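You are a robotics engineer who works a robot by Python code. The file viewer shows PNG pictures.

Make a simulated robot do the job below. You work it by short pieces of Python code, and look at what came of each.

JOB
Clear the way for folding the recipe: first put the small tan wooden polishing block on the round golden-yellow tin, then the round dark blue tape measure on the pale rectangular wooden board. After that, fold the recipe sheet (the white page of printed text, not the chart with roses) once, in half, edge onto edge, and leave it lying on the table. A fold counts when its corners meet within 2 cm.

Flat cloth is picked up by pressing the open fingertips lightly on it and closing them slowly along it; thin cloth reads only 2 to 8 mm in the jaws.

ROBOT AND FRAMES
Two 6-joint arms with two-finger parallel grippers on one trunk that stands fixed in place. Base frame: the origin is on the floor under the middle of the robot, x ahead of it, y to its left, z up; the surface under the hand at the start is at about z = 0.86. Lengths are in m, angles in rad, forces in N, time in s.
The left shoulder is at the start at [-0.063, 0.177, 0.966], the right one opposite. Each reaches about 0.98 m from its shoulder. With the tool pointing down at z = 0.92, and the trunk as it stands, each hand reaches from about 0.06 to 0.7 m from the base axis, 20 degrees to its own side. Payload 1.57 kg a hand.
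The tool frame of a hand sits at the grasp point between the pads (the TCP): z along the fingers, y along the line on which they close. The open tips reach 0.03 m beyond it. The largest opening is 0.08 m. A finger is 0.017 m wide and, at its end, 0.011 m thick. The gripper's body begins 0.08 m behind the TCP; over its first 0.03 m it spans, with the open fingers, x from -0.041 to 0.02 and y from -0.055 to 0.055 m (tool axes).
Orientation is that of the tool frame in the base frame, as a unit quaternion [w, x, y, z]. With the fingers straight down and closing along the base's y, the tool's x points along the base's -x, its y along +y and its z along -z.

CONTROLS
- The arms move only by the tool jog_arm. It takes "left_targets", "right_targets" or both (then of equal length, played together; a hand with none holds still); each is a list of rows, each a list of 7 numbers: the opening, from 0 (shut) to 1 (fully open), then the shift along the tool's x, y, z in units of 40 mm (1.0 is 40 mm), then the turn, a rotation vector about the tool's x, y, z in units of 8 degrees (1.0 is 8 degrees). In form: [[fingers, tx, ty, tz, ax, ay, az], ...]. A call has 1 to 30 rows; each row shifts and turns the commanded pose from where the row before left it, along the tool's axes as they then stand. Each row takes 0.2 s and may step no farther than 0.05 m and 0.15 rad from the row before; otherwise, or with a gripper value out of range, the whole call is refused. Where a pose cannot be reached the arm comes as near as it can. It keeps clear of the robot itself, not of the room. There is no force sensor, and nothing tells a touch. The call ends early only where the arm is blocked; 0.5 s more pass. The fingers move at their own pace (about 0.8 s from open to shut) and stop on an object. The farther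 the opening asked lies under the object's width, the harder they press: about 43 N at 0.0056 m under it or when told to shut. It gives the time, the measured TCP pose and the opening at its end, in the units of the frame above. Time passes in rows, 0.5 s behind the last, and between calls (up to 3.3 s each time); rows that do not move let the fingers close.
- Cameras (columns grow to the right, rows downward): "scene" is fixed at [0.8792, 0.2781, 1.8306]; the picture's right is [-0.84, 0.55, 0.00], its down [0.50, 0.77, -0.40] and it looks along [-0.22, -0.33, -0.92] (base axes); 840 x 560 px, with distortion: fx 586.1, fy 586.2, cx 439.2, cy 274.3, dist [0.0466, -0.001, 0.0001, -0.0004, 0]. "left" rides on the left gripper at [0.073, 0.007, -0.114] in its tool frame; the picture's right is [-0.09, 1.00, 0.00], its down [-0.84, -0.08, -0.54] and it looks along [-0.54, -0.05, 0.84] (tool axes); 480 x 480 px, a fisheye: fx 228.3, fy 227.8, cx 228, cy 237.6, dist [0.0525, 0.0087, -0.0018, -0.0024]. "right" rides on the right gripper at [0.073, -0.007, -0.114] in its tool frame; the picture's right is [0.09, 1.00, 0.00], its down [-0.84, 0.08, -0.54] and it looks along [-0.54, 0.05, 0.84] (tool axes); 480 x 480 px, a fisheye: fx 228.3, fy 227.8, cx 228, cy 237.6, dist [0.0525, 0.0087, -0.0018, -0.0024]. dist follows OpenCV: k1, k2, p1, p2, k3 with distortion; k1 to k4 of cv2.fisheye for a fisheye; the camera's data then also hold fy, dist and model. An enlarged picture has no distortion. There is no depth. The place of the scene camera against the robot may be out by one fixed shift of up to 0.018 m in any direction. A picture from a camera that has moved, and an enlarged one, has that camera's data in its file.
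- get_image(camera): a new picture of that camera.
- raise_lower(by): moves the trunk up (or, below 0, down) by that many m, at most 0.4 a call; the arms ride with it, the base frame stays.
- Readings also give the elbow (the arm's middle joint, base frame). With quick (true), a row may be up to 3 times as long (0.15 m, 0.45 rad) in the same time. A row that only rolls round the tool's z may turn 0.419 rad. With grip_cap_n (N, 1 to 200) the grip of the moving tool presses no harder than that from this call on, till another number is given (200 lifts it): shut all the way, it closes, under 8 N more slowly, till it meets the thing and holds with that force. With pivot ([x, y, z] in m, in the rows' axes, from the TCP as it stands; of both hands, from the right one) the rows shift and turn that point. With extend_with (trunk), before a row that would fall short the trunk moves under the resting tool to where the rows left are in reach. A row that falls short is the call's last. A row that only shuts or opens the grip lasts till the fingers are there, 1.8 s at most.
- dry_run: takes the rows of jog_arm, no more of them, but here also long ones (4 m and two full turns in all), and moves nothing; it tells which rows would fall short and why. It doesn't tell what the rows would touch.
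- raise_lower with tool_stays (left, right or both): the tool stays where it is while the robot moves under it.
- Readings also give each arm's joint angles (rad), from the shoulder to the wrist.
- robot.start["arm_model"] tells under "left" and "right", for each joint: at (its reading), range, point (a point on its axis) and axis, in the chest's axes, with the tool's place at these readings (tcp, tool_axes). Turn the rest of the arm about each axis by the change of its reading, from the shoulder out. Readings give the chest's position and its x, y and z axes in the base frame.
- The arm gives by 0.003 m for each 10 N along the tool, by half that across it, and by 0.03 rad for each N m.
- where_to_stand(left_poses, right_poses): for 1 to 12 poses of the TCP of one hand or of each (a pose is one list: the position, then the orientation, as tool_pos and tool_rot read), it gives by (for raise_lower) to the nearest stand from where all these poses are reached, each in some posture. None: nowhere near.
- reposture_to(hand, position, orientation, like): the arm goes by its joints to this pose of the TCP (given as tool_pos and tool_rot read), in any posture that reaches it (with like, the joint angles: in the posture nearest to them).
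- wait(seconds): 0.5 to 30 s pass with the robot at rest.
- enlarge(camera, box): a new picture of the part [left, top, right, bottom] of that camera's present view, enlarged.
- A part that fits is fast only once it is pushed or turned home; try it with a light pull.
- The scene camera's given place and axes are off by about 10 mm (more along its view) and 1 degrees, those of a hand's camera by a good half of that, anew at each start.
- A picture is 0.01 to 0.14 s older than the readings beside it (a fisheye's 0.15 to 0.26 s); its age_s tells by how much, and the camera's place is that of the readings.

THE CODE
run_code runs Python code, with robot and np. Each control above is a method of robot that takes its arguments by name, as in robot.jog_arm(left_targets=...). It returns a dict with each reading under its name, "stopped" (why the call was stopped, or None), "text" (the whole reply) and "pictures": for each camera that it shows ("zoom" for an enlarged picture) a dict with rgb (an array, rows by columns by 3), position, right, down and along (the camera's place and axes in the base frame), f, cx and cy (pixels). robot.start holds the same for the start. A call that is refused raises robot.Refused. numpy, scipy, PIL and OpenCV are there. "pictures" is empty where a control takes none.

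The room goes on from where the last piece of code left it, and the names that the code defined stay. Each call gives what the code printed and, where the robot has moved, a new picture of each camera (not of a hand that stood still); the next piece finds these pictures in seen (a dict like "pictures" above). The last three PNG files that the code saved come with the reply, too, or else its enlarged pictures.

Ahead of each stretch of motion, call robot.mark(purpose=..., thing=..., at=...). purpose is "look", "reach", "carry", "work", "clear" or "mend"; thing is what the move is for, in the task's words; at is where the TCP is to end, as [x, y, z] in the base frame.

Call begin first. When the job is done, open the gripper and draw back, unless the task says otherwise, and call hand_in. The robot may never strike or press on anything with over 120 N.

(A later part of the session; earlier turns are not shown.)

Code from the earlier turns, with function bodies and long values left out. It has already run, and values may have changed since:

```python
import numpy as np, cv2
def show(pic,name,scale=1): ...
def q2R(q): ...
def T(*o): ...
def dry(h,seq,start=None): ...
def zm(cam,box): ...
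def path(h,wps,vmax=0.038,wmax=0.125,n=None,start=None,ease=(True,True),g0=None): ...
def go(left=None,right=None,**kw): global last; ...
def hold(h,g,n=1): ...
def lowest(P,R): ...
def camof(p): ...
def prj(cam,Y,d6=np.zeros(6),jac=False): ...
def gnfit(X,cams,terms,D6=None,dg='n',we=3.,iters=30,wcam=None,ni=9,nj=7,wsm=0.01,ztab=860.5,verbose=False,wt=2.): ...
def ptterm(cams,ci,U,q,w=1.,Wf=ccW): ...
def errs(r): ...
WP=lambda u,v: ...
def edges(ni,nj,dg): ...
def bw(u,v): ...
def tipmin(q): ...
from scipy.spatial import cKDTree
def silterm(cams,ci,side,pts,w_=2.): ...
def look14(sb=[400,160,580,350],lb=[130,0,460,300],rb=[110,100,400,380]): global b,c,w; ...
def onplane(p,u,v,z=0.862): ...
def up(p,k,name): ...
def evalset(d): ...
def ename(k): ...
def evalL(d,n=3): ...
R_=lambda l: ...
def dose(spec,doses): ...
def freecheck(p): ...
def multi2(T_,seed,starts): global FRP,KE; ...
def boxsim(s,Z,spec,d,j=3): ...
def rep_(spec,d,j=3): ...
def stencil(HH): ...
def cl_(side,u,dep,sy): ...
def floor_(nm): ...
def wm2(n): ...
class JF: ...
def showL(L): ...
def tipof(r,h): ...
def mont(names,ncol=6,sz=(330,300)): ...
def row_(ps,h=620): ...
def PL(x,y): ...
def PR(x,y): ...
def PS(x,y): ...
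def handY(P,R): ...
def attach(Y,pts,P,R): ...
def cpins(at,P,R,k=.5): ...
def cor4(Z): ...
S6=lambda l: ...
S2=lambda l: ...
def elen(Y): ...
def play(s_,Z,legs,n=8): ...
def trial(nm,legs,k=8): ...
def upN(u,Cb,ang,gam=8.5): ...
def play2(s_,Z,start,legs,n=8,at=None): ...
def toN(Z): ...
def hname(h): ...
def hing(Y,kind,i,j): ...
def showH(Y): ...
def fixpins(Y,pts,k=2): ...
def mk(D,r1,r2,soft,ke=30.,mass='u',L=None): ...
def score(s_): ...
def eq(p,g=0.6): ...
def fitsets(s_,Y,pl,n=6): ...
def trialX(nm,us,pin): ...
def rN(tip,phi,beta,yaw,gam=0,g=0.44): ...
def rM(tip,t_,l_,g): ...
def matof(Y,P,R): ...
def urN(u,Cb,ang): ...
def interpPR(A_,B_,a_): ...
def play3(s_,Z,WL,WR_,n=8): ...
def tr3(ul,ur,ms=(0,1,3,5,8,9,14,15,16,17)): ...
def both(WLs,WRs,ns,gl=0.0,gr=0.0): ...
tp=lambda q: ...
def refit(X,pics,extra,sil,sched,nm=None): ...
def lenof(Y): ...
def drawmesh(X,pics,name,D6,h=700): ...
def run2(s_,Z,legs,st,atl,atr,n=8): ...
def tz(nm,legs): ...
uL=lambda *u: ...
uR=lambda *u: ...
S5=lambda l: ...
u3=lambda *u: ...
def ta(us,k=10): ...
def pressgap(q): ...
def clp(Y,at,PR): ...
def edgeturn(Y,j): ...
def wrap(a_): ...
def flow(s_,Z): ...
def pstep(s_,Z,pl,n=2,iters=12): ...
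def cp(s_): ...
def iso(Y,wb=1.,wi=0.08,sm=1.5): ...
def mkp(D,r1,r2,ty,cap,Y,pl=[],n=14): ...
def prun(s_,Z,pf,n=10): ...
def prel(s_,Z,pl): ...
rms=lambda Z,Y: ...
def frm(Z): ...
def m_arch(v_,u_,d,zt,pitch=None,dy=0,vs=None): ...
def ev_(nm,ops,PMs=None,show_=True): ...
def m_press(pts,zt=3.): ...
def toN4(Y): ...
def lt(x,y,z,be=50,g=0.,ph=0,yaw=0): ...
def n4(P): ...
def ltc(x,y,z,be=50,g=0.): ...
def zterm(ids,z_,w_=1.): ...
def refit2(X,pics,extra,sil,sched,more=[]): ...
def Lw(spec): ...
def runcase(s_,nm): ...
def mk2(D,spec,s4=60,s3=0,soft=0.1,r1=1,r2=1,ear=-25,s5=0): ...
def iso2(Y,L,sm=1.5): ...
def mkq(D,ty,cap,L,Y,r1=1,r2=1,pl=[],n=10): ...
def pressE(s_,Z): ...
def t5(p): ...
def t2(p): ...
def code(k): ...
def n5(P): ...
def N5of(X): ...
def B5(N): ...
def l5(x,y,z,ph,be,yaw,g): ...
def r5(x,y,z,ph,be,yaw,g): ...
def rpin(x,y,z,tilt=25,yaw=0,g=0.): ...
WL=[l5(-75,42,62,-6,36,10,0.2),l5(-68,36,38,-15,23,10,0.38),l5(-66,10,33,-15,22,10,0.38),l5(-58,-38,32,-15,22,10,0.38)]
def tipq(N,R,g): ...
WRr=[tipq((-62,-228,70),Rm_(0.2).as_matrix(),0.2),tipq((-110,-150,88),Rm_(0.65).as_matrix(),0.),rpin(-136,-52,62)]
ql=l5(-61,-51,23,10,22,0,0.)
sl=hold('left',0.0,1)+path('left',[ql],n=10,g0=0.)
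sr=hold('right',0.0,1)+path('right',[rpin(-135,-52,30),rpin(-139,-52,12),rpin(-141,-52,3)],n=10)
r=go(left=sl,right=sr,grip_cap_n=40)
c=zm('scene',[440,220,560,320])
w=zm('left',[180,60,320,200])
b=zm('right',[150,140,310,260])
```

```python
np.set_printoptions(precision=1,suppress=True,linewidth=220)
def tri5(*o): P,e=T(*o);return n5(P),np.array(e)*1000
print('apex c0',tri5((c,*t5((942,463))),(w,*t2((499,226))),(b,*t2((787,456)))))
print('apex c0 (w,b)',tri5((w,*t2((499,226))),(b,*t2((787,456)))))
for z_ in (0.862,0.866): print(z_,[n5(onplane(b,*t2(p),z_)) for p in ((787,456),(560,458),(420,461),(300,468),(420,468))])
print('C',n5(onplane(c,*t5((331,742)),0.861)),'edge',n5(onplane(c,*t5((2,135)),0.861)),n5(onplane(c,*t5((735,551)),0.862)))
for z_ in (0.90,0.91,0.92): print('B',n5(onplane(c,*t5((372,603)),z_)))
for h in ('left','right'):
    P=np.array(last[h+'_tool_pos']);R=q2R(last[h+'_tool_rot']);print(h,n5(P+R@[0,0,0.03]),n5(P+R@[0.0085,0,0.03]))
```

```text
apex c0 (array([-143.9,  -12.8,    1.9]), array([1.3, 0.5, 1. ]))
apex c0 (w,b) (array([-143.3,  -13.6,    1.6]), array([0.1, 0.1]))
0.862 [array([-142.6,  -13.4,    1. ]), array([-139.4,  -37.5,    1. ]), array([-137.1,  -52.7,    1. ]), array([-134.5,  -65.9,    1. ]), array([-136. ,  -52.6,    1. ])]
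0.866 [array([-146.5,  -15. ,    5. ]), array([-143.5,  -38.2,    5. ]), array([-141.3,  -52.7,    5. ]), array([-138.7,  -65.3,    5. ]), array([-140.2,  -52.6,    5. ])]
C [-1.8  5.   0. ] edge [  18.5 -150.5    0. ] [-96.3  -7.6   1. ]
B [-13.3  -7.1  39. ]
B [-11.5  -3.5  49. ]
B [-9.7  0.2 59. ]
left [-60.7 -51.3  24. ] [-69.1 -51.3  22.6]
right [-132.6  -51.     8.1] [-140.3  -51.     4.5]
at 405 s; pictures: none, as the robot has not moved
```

```python
sr=path('right',[rpin(-138,-58,6,yaw=4),rpin(-133,-66,2.5,yaw=7.5)],n=6)
robot.mark(purpose='mend',thing='recipe sheet',at=[float(v) for v in sr[-1][0]])
r=go(left=hold('left',0,len(sr)),right=sr);errs(r)
def lookG():
    global c,w,b
    c=zm('scene',[415,175,560,320]);w=zm('left',[100,60,340,300]);b=zm('right',[150,140,310,260])
    up(c,1.5,'c.png');up(w,2,'l.png');up(b,2,'r.png')
lookG()
```

```text
left [ 0.6 -0.   0.9] err mm [-0.9 -0.1  0.1] rot deg [ 0.  -0.3  0.5] w 0.0015
right [ 0.5 -0.   0.9] err mm [0.6 1.2 2. ] rot deg [ 0.3  0.1 -0.2] w 0.0
stopped: None clock 406.1 chest [-0.0921, -0.0009, 0.9697]
left [-0.9 -0.1  0.1] [ 0.4 -5.1  8.7] 0.0015
right [0.6 1.2 2. ] [ 5.5  2.  -3.5] 0.0
at 406 s; pictures: scene, right, c.png, l.png, r.png
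```

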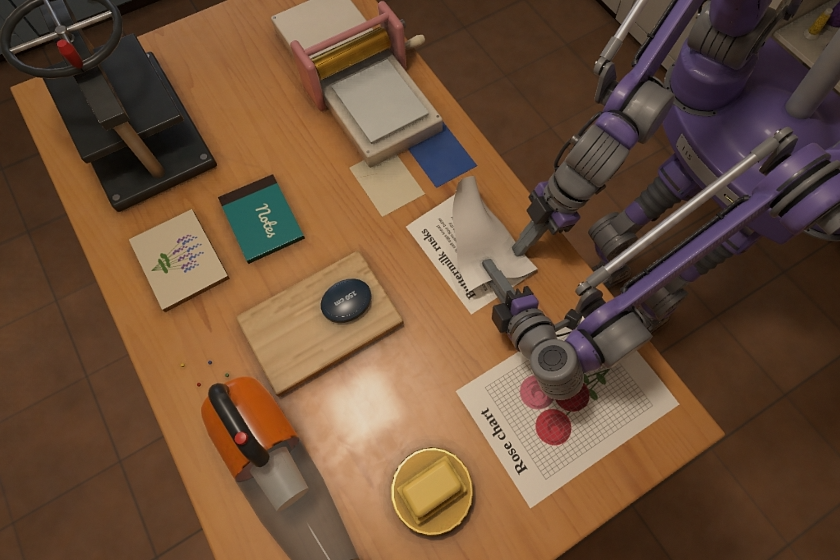

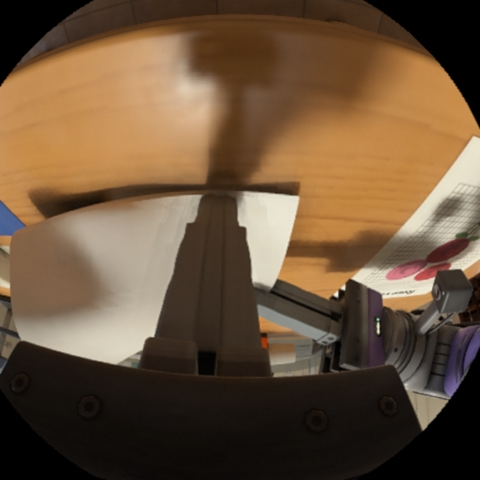

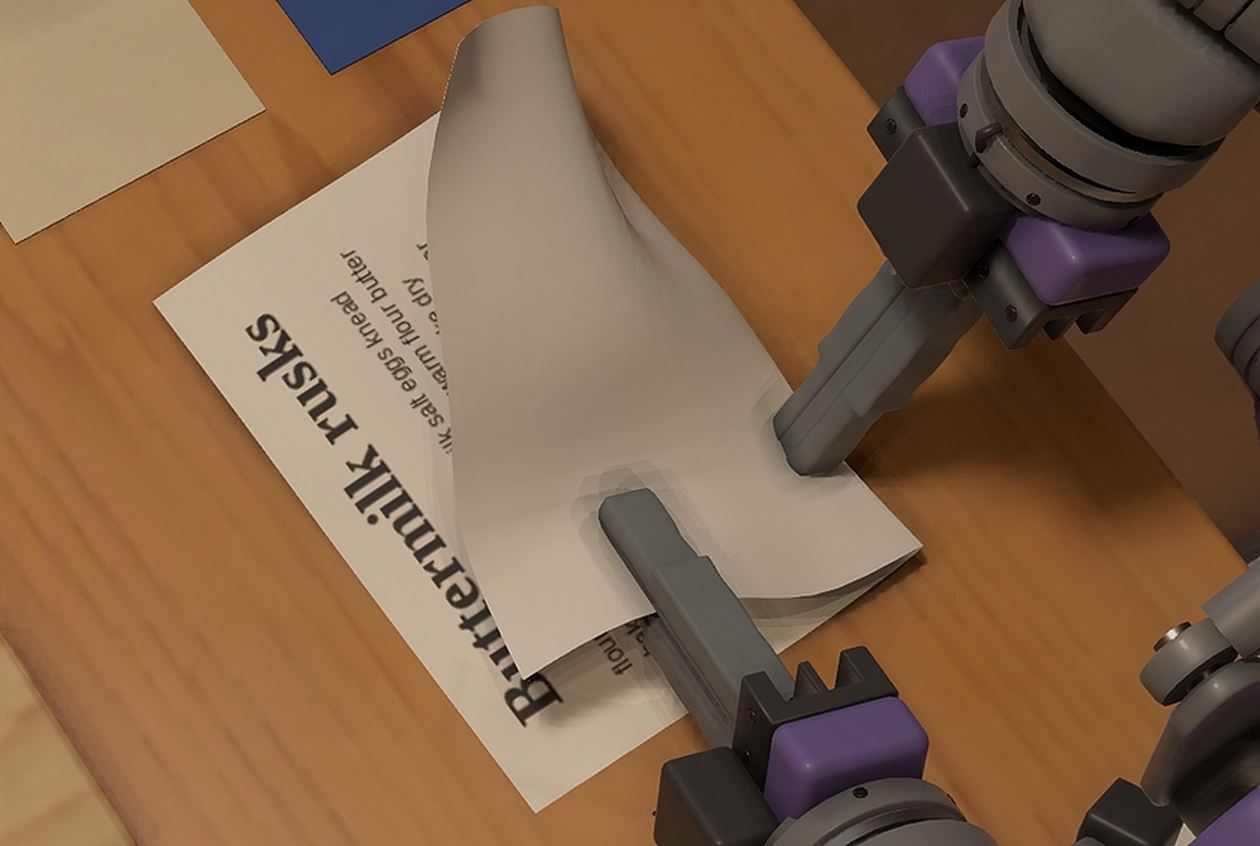

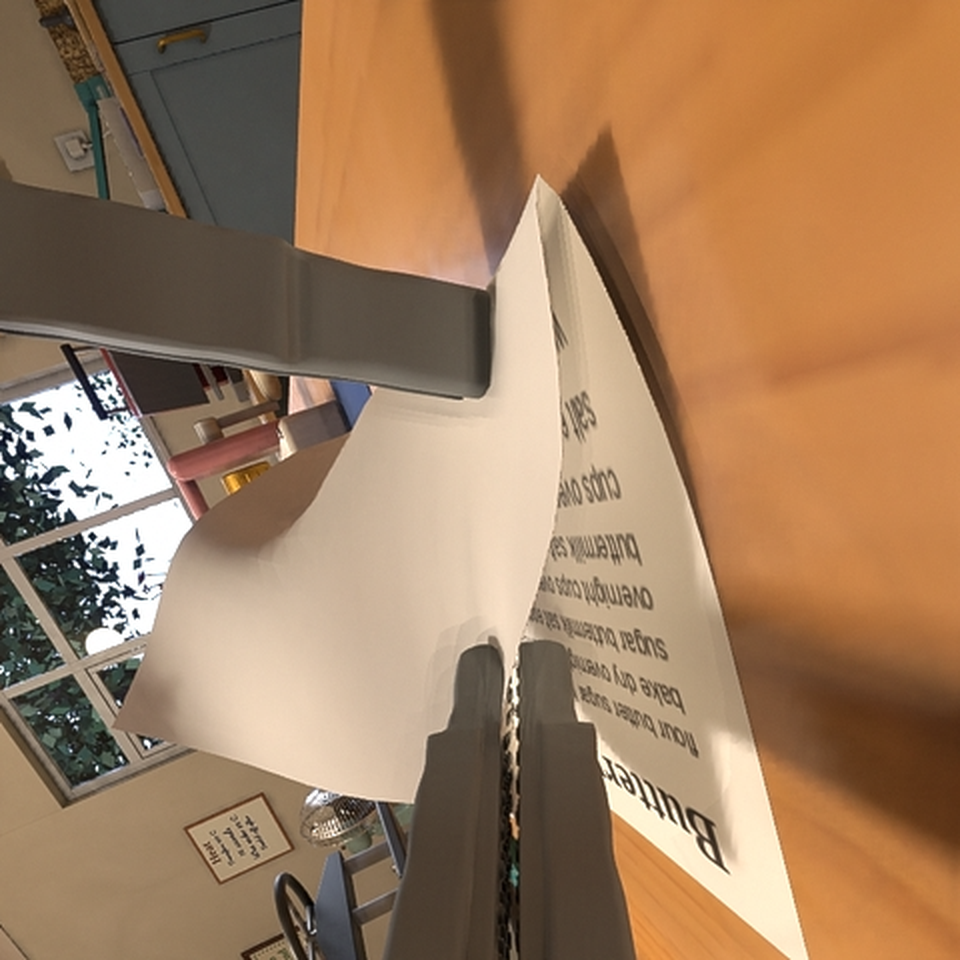

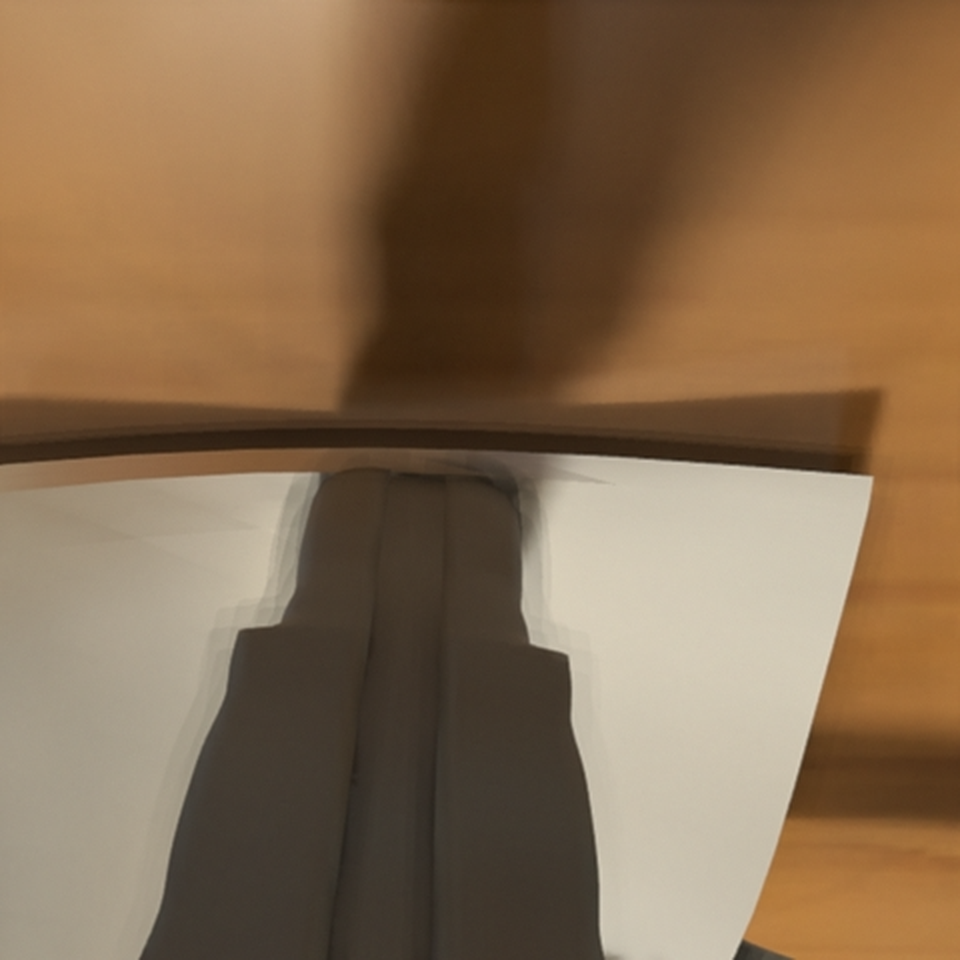

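```python
print('apex c0',tri5((c,*t5((922,548))),(w,*t2((539,175))),(b,*t2((872,477)))))
print('apex c0 (w,b)',tri5((w,*t2((539,175))),(b,*t2((872,477)))))
for z_ in (0.862,0.865): print(z_,[n5(onplane(b,*t2(p),z_)) for p in ((560,453),(420,447),(300,448),(420,470))])
print('C',n5(onplane(c,*t5((536,812)),0.861)),'D',n5(onplane(c,*t5((153,301)),0.861)))
for h in ('left','right'):
    P=np.array(last[h+'_tool_pos']);R=q2R(last[h+'_tool_rot']);print(h,n5(P+R@[0,0,0.03]),n5(P+R@[0.0085,0,0.03]))
```

```text
apex c0 (array([-147.7,  -20.2,    9. ]), array([0.7, 0.3, 0.9]))
apex c0 (w,b) (array([-147.6,  -20.9,    9. ]), array([0.4, 0.4]))
0.862 [array([-135.1,  -50. ,    1. ]), array([-132.4,  -65. ,    1. ]), array([-129.1,  -77.7,    1. ]), array([-128.9,  -64.4,    1. ])]
0.865 [array([-138. ,  -50.9,    4. ]), array([-135.4,  -65.4,    4. ]), array([-132.2,  -77.7,    4. ]), array([-132. ,  -64.8,    4. ])]
C [-8.8 20.   0. ] D [  47.6 -180.9    0. ]
left [-61.5 -51.2  23.1] [-69.9 -51.3  21.6]
right [-125.2  -63.6    8.1] [-132.8  -64.5    4.5]
at 406 s; pictures: none, as the robot has not moved
```

```python
u_=np.array([np.cos(np.radians(15.7)),np.sin(np.radians(15.7))])
pp=np.array([-133,-66.])+3.2*u_+[0.3,-1.5]
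sr=path('right',[rpin(-132.7,-67,-2,yaw=8),rpin(pp[0],pp[1],-15,yaw=8)],n=4)
P4=np.array([-134,-70.5]);e_=P4+(96+13)*u_;m_=P4+92*u_
sl=hold('left',0,4)+path('left',[l5(m_[0],m_[1],23,11,22,9,0.),l5(e_[0],e_[1],25,12,22,15,0.)],n=7)
print(e_,dry('left',sl)['text'],min(lowest(q[0],q[1]) for q in sl))
robot.mark(purpose='mend',thing='recipe sheet',at=[float(v) for v in sl[-1][0]])
r=go(left=sl,right=sr,grip_cap_n=45);errs(r)
lookG()
```

```text
[-29.1 -41. ] every row is in reach 0.8706196236328584
left [ 0.6 -0.   0.9] err mm [1.1 1.6 0.3] rot deg [0.1 0.3 0. ] w 0.0015
right [ 0.5 -0.   0.9] err mm [-0.1  2.2 13.3] rot deg [-0.  -0.9  0.1] w 0.0
stopped: None clock 409.6 chest [-0.0942, 0.0005, 0.9709]
left [1.1 1.6 0.3] [2.3 5.1 0. ] 0.0015
right [-0.1  2.2 13.3] [ -0.4 -16.2   1. ] 0.0
at 410 s; pictures: scene, right, left, c.png, l.png, r.png
```

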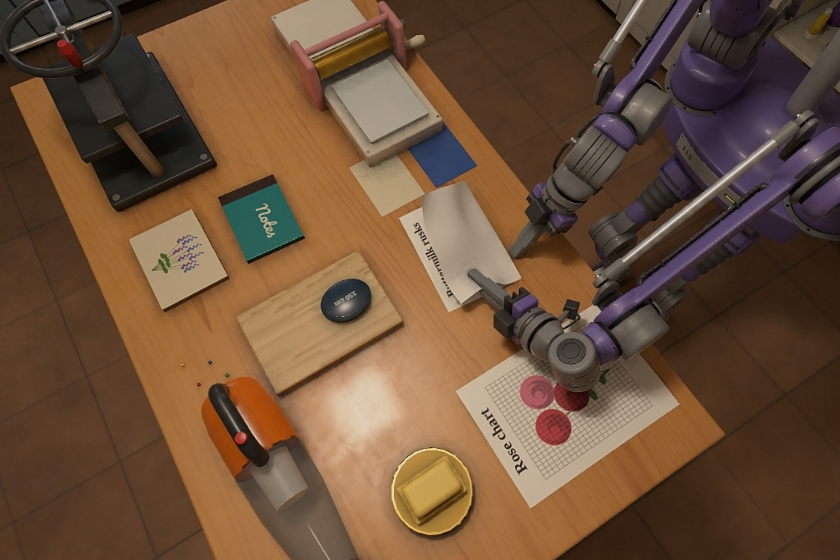

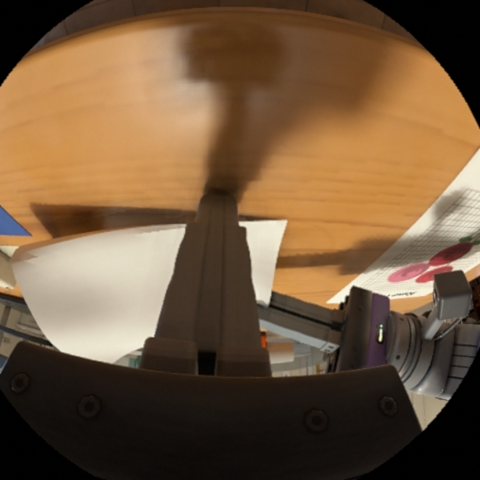

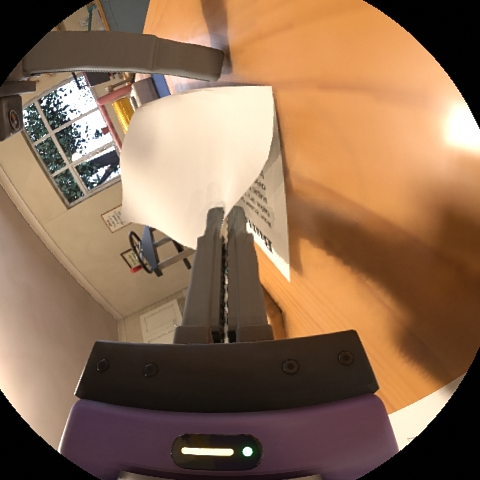

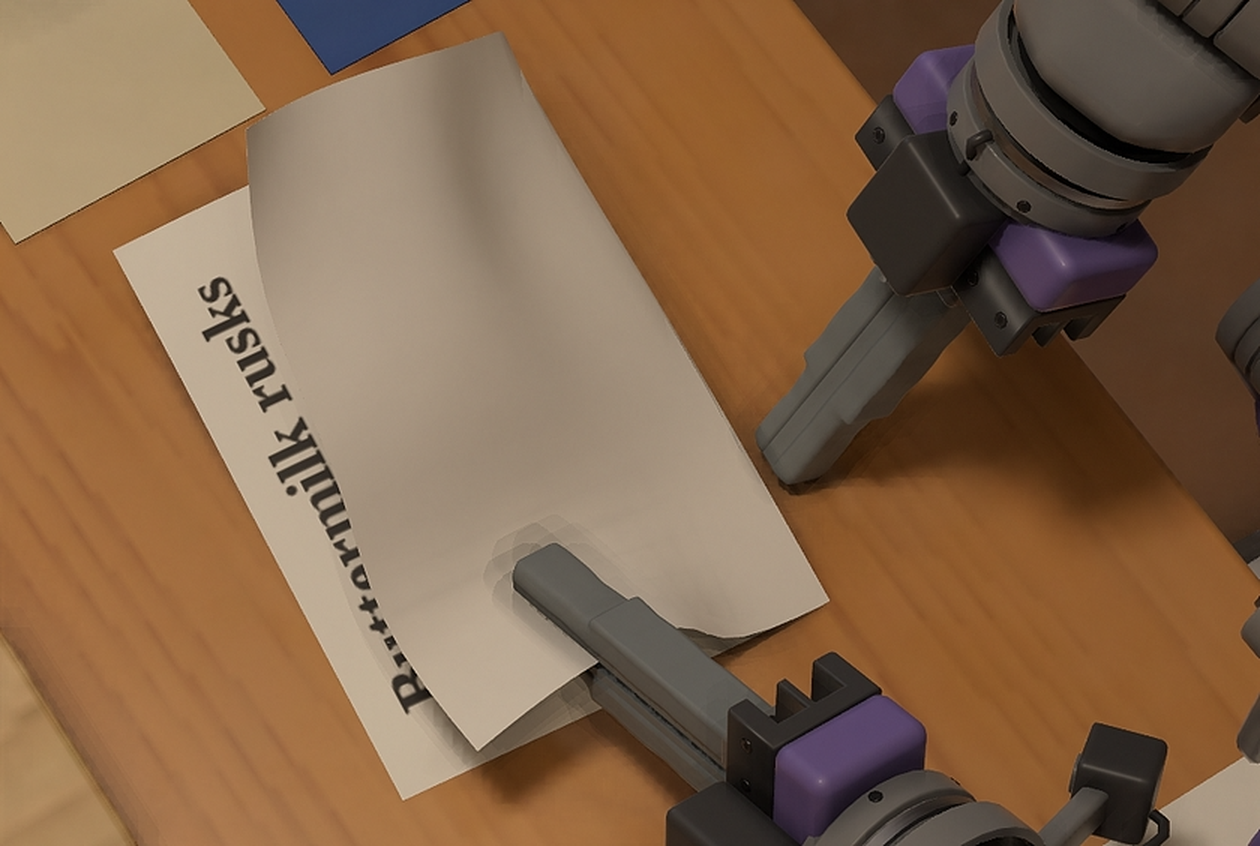

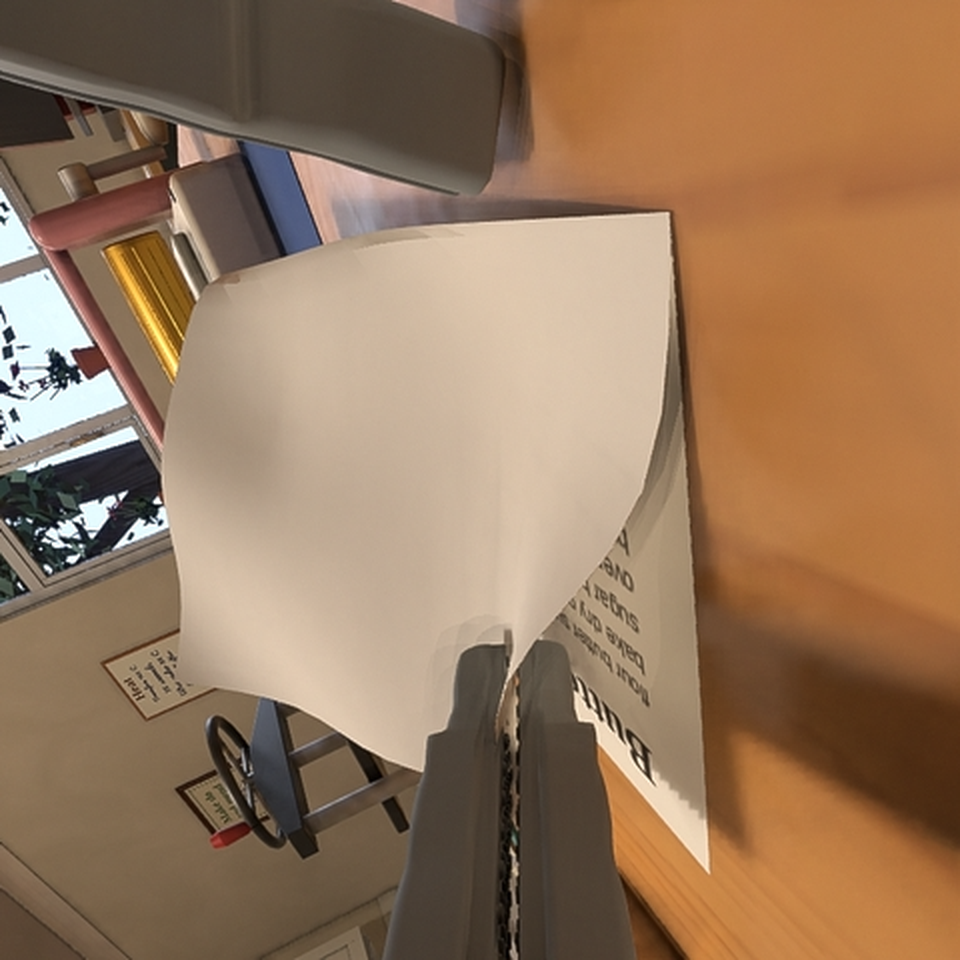

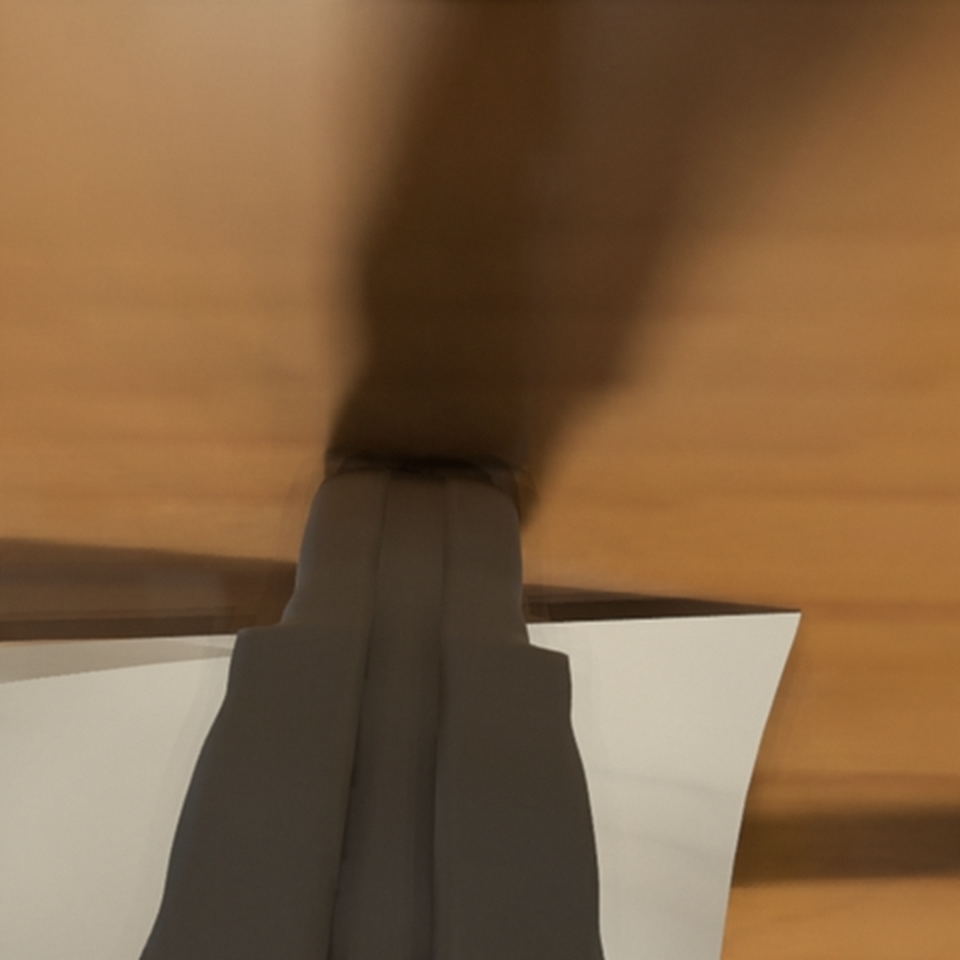

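```python
KH=(c,b,w)
b2=zm('right',[0,170,330,400]);up(b2,2,'r.png')
print('apex c0',tri5((c,*t5((829,601))),(w,*t2((672,212))),(b,*t2((800,613)))))
print('C',tri5((c,*t5((403,799))),(w,*t2((709,873)))),n5(onplane(c,*t5((403,799)),0.861)),'D',n5(onplane(c,*t5((113,250)),0.861)))
print('A',tri5((c,*t5((247,129))),(w,*t2((178,680)))))
for z_ in (0.90,0.91,0.92): print('B',n5(onplane(c,*t5((479,750)),z_)))
for h in ('left','right'):
    P=np.array(last[h+'_tool_pos']);R=q2R(last[h+'_tool_rot']);print(h,n5(P+R@[0,0,0.03]),n5(P+R@[0.0085,0,0.03]))
```

```text
apex c0 (array([-116.9,  -16.1,   -0.8]), array([0.5, 0.3, 0.4]))
C (array([27.2,  3.1, -0.5]), array([0.1, 0.1])) [27.3  3.4  0. ] D [  54.2 -202.7    0. ]
A (array([  19.8, -160. ,  122.1]), array([0.5, 0.5]))
B [ 6.8  9.5 39. ]
B [ 8.4 13.  49. ]
B [10.  16.4 59. ]
left [-28.4 -39.2  25.2] [-36.4 -41.3  23.5]
right [-122.1  -63.3    2.1] [-129.7  -64.4   -1.6]
at 410 s; pictures: r.png
```

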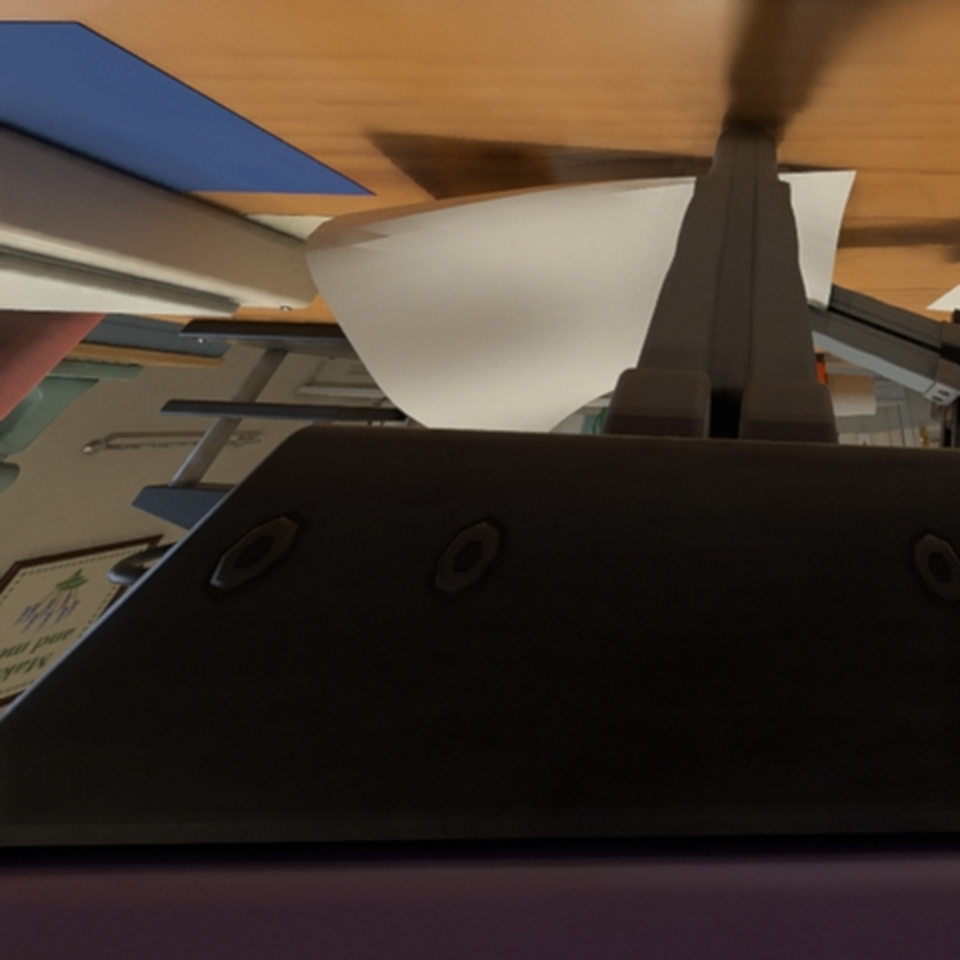

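```python
np.set_printoptions(precision=0,suppress=True,linewidth=220)
c2=zm('scene',[415,175,560,320])
im=c2['rgb'].astype(float);g_=im.mean(2);
import cv2
lo,hi=np.percentile(g_[150:500,220:520],[25,99]);print(lo,hi)
e=np.clip((cv2.GaussianBlur(g_,(0,0),1.2)-110)/(185-110),0,1);show(cv2.resize((np.stack([e]*3,2)*255).astype(np.uint8),None,fx=1.5,fy=1.5),'c.png')
```

```text
98.66666666666667 173.66666666666666
at 410 s; pictures: c.png
```

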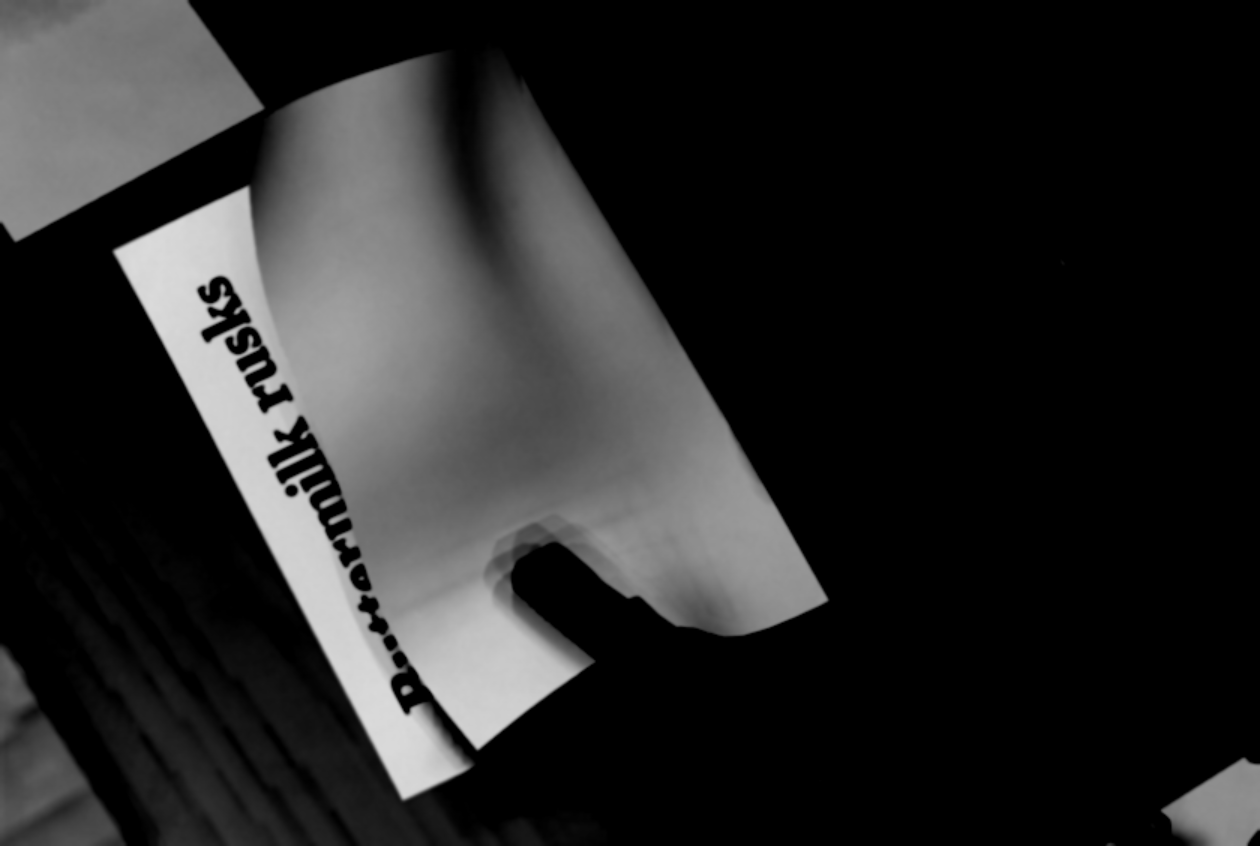

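```python
_edges=edges
def fitfree(X,pics,extra,sil,more,spec,we=0.5,sched=(.03,.02,.01),rad=None):
    global edges
    def ed(ni,nj,dg):
        E_,L_,U_=_edges(ni,nj,dg);L_=L_.copy()-0.2
        for (a_,b_),v_ in spec.items():
            k=np.where(((E_[:,0]==a_)&(E_[:,1]==b_))|((E_[:,0]==b_)&(E_[:,1]==a_)))[0][0];L_[k]+=v_
        return E_,L_,U_
    edges=ed
    try:
        cams=[camof(p) for p in pics];D6=np.zeros((len(pics),6));wc=np.array([[3]*6]+[[1/2,1/2,1/2,1,1,1]]*(len(pics)-1))
        for ws in sched:
            tt=[ptterm(cams,ci,U,q,w_,WP) for ci,U,q,w_ in extra]+[silterm(cams,*a_) for a_ in sil]+more
            X,D6,cs=gnfit(X,cams,tt,D6,'b',we,wcam=wc,ni=9,nj=5,wsm=ws)
    finally: edges=_edges
    return X,D6,cs
def p3term(U,P,w_=1.,dirs=np.eye(3)):
    W=np.array([bw(*u) for u in U]);P=np.array(P);dirs=np.array(dirs);k=len(dirs)
    def t(X,D6):
        return w_*((W@X-P)@dirs.T).ravel(),np.repeat(W,k,0),w_*np.tile(dirs,(len(W),1)),None,None
    return t
def jaw(h,U,w_=1.):
    P=np.array(last[h+'_tool_pos'])*1000;R=q2R(last[h+'_tool_rot']);return p3term(U,[P]*len(U),w_,[R[:,1]])
c,w,b=KH
ex_=[(0,np.array([[297,0],[0,210.],[0,0],[297,210],[148.5,0]]),S5([(479,750),(113,250),(403,799),(247,129),(829,601)]),2),
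(2,np.array([[0,0.],[297,210],[148.5,0]]),S2([(709,873),(178,680),(672,212)]),2),(1,np.array([[148.5,0]]),S2([(800,613)]),2)]
sil=[(0,'N',S5([(248,180),(258,260),(285,360),(320,440),(355,520),(375,590),(405,650),(440,705)]),1.5),
(0,'L',S5([(520,716),(560,686),(592,662),(685,628),(710,633),(740,637),(790,619),(450,777),(725,651)]),1.5),
(0,'R',S5([(290,102),(350,77),(420,55),(490,33),(170,222),(240,188)]),1.5),
(2,'L',S2([(670,280),(665,370),(655,450),(635,510),(600,570),(565,618),(540,645),(680,380),(692,560),(701,730)]),1.),
(2,'R',S2([(183,600),(170,520),(162,460),(175,380),(200,300)]),1.),
(2,'N',S2([(230,691),(290,705),(350,740),(410,767)]),1.),
(1,'L',S2([(785,660),(765,720),(745,800),(732,880),(724,950)]),1.)]
def foldterm(cams_pic,ci,pts,w_=1.):
    cams=[camof(p) for p in cams_pic];tt=np.linspace(0,1,240);Wall=WP(0*tt+148.5,210*tt);pts=np.array(pts,float)
    def t(X,D6):
        qq,JY,Jc,z=prj(cams[ci],Wall@X,D6[ci],True);i=np.clip(cKDTree(qq).query(pts)[1],1,238);tg=qq[i+1]-qq[i-1];tg/=np.linalg.norm(tg,axis=1)[:,None]+1e-9;n=np.c_[-tg[:,1],tg[:,0]]*(w_*z[i]/cams[ci]['f'])[:,None]
        return ((qq[i]-pts)*n).sum(1),Wall[i],np.einsum('na,nad->nd',n,JY[i]),ci,np.einsum('na,nad->nd',n,Jc[i])
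    return t
more=[jaw('left',[(247,5),(247,25),(247,45),(240,25),(254,25)]),foldterm([c,b,w],0,S5([(790,522),(740,440),(670,325),(590,190),(530,85)])),foldterm([c,b,w],2,S2([(600,214),(500,220),(400,229),(300,252)])),foldterm([c,b,w],1,S2([(700,617),(560,622),(200,637),(20,647)]))]
Ng=np.zeros((9,5,3));a_=np.radians(7.6);ux=np.array([np.cos(a_),np.sin(a_),0]);uy=np.array([-np.sin(a_),np.cos(a_),0])
for i in range(5):
    for j in range(5): Ng[i,j]=np.array([27.3,3.3,0])-37*i*ux-52*j*uy+[0,0,(0,0,0,2,10)[i]*j]
Ng[5]=[(-80,-11,5),(-73,-63,5),(-68,-112,25),(-62,-160,42),(-55,-208,58)];Ng[6]=[(-67,0,39),(-51,-45,20),(-48,-90,50),(-42,-138,68),(-35,-185,88)]
Ng[7]=[(-30,7,45),(-15,-38,27),(-14,-78,62),(-10,-125,80),(-8,-172,102)];Ng[8]=[(8,13,49),(20,-30,30),(20,-66,68),(22,-115,88),(20,-160,122)]
for nm,spec in [('0',{}),('51-5',{(26,31):-5}),('51-10',{(26,31):-10}),('51-15',{(26,31):-15}),('41-5',{(21,26):-5}),('41-10',{(21,26):-10})]:
    X,D6,cs=fitfree(B5(Ng.reshape(-1,3)),[c,b,w],ex_,sil,more,spec);print(nm,cs.sum().round(1),cs.round(0),N5of(X)[[21,25,26,30,31]].ravel())
    if nm=='0': XH0=X
```

```text
0 31829.7 [ 4972.  6024.    81.   371.    52.   566.   347.  1523.    50.    75.     8.    85.    81.  1073.  2599.   143.    16. 13762.] [-96. -64.  21. -80.   7.   7. -68. -53.   8. -52.   4.  34. -34. -44.  20.]
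51-5 31836.9 [ 4941.  6045.    82.   365.    54.   513.   349.  1474.    53.    74.     7.    92.    81.  1106.  2637.   147.    16. 13799.] [-96. -64.  20. -80.   7.   7. -66. -53.  10. -52.   4.  35. -36. -44.  20.]
51-10 32141.1 [ 4840.  6033.    57.   366.    52.   558.   426.  1850.    74.    56.     7.    82.    86.   973.  2438.   210.    15. 14020.] [-96. -65.  19. -80.   6.   7. -66. -53.  12. -52.   4.  35. -39. -44.  20.]
51-15 32153.0 [ 4832.  6039.    56.   369.    53.   558.   425.  1849.    75.    56.     7.    83.    86.   972.  2447.   210.    15. 14022.] [-96. -65.  19. -80.   6.   7. -65. -53.  14. -53.   5.  35. -41. -44.  20.]
41-5 32129.9 [ 4854.  6015.    63.   366.    50.   563.   418.  1811.    67.    61.     8.    84.    87.  1008.  2440.   209.    15. 14010.] [-96. -64.  20. -81.   6.   6. -71. -53.  10. -52.   3.  34. -36. -44.  20.]
41-10 32130.5 [ 4836.  6044.    62.   373.    49.   556.   428.  1862.    68.    62.     7.    84.    90.   983.  2411.   211.    15. 13990.] [-95. -64.  19. -81.   7.   7. -74. -53.  12. -52.   4.  34. -37. -44.  20.]
at 410 s; pictures: none, as the robot has not moved
```

```python
c,b,w=KH
more=[jaw('left',[(247,5),(247,25),(247,45),(240,25),(254,25)]),foldterm([c,b,w],0,S5([(790,522),(740,440),(670,325),(590,190),(530,85)])),foldterm([c,b,w],2,S2([(600,214),(500,220),(400,229),(300,252)])),foldterm([c,b,w],1,S2([(700,617),(560,622),(200,637),(20,647)]))]
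for nm,spec in [('0',{}),('51-5',{(26,31):-5}),('51-10',{(26,31):-10}),('51-15',{(26,31):-15}),('41-5',{(21,26):-5}),('41-10',{(21,26):-10})]:
    X,D6,cs=fitfree(B5(Ng.reshape(-1,3)),[c,b,w],ex_,sil,more,spec);print(nm,cs.sum().round(1),cs.round(0),N5of(X)[[21,25,26,30,31]].ravel())
    globals()['XH_'+nm.replace('-','_')]=X
print(N5of(XH_0).reshape(9,15));showH(XH_0)
```

```text
0 24.8 [1. 0. 0. 4. 2. 0. 2. 0. 0. 1. 1. 1. 0. 0. 8. 0. 4. 1.] [-114.  -68.    9.  -84.  -10.    5.  -79.  -62.    2.  -63.   -9.   36.  -47.  -54.   14.]
51-5 22.6 [1. 0. 0. 4. 2. 0. 2. 0. 0. 0. 1. 1. 0. 0. 6. 0. 4. 1.] [-114.  -68.    8.  -84.  -10.    5.  -78.  -62.    4.  -63.   -9.   36.  -50.  -54.   15.]
51-10 22.9 [1. 0. 0. 3. 2. 0. 2. 0. 0. 0. 1. 1. 0. 0. 7. 0. 4. 1.] [-114.  -68.    8.  -84.  -10.    5.  -77.  -63.    6.  -63.   -9.   37.  -52.  -54.   15.]
51-15 26.2 [ 1.  0.  0.  3.  2.  0.  2.  0.  1.  0.  1.  1.  0.  0. 10.  0.  4.  1.] [-114.  -68.    8.  -84.  -10.    5.  -76.  -63.    8.  -64.   -8.   37.  -55.  -54.   15.]
41-5 23.5 [1. 0. 0. 4. 2. 0. 2. 0. 0. 1. 1. 1. 0. 0. 7. 0. 4. 1.] [-113.  -68.    8.  -84.  -10.    5.  -82.  -62.    5.  -63.   -9.   36.  -48.  -54.   14.]
41-10 24.0 [1. 0. 0. 4. 2. 0. 2. 0. 0. 0. 1. 1. 0. 0. 8. 0. 4. 1.] [-113.  -68.    8.  -84.  -10.    5.  -86.  -62.    9.  -63.   -9.   36.  -50.  -54.   15.]
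[[  27.    3.   -1.   33.  -49.   -1.   40. -100.   -1.   47. -152.   -1.   54. -203.   -1.]
 [ -10.   -1.    0.   -4.  -53.    0.    3. -105.   -1.   10. -157.   -0.   18. -208.    3.]
 [ -47.   -6.   -0.  -41.  -58.    1.  -33. -110.    1.  -26. -162.    2.  -18. -213.    6.]
 [ -84.  -11.    0.  -77.  -63.    4.  -70. -115.    3.  -62. -167.    9.  -53. -218.   16.]
 [-121.  -17.   -0. -114.  -68.    9. -104. -119.   15.  -94. -170.   27.  -82. -220.   40.]
 [ -84.  -10.    5.  -79.  -62.    2.  -68. -113.   16.  -59. -160.   35.  -64. -202.   67.]
 [ -63.   -9.   36.  -47.  -54.   14.  -46.  -98.   42.  -33. -147.   57.  -40. -186.   91.]
 [ -27.   -2.   44.  -13.  -47.   23.  -15.  -85.   58.   -9. -131.   81.   -6. -178.  102.]
 [   8.   11.   43.   19.  -37.   33.   21.  -77.   65.   27. -126.   84.   20. -160.  122.]]
0 lat  lon [-0.  1. -0.] dia [ 0. -2.  0.  6.]
1 lat [-2.  2.  2. -2.] lon [-3.  1.  3.] dia [3. 1. 1. 2.]
2 lat [-1.  2. -0.  7.] lon [-5.  2. -2.] dia [ 5. -2. 10.  5.]
3 lat [-5.  4.  7. 14.] lon [-11.  -0.  -7.] dia [10. 14. 13. 13.]
4 lat [164. 173. 149. 127.] lon [-11.   2.   8.] dia [ 25. -16. -14. -53.]
5 lat [-67. -20. -36.  17.] lon [-39.  13. -28.] dia [ 44. -33.  11.  -6.]
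6 lat [ 7. 36. 12.  0.] lon [-58.  30. -20.] dia [ -1. -20. -19.  33.]
7 lat [17. 10. 33. 14.] lon [-57.  14.  -4.] dia [-22.   9.   9. -47.]
8 lat  lon  dia
at 410 s; pictures: none, as the robot has not moved
```

```python
np.set_printoptions(precision=1,suppress=True,linewidth=220)
u_=np.array([np.cos(np.radians(12.5)),np.sin(np.radians(12.5))])
sr=path('right',[rpin(-133,-67,3,yaw=8),rpin(-128,-67,15,yaw=8),rpin(-106,-67.5,15,yaw=8),rpin(-103,-67.5,2,yaw=8),rpin(-100,-67,-16,yaw=8)],n=11)
e_=np.array([-29.1,-41.])+21*u_
sl=hold('left',0,11)+path('left',[l5(e_[0],e_[1],27,12,22,18,0.)],n=5)
print(e_,dry('left',sl)['text'],min(lowest(q[0],q[1]) for q in sl))
robot.mark(purpose='mend',thing='recipe sheet',at=[float(v) for v in sl[-1][0]])
r=go(left=sl,right=sr);errs(r)
lookG()
```

```text
[ -8.6 -36.5] every row is in reach 0.8722672791931176
left [ 0.6 -0.   0.9] err mm [-6.4 -1.2 -2.6] rot deg [ 0.6  0.3 -1.7] w 0.0015
right [ 0.5 -0.   0.9] err mm [ 3.   2.4 16.5] rot deg [ 0.3 -1.8 -0.1] w 0.0
stopped: None clock 413.4 chest [-0.0956, 0.0004, 0.9703]
left [-6.4 -1.2 -2.6] [  9.9   5.6 -29.8] 0.0015
right [ 3.   2.4 16.5] [  5.7 -30.6  -1.6] 0.0
at 414 s; pictures: scene, right, left, c.png, l.png, r.png
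```

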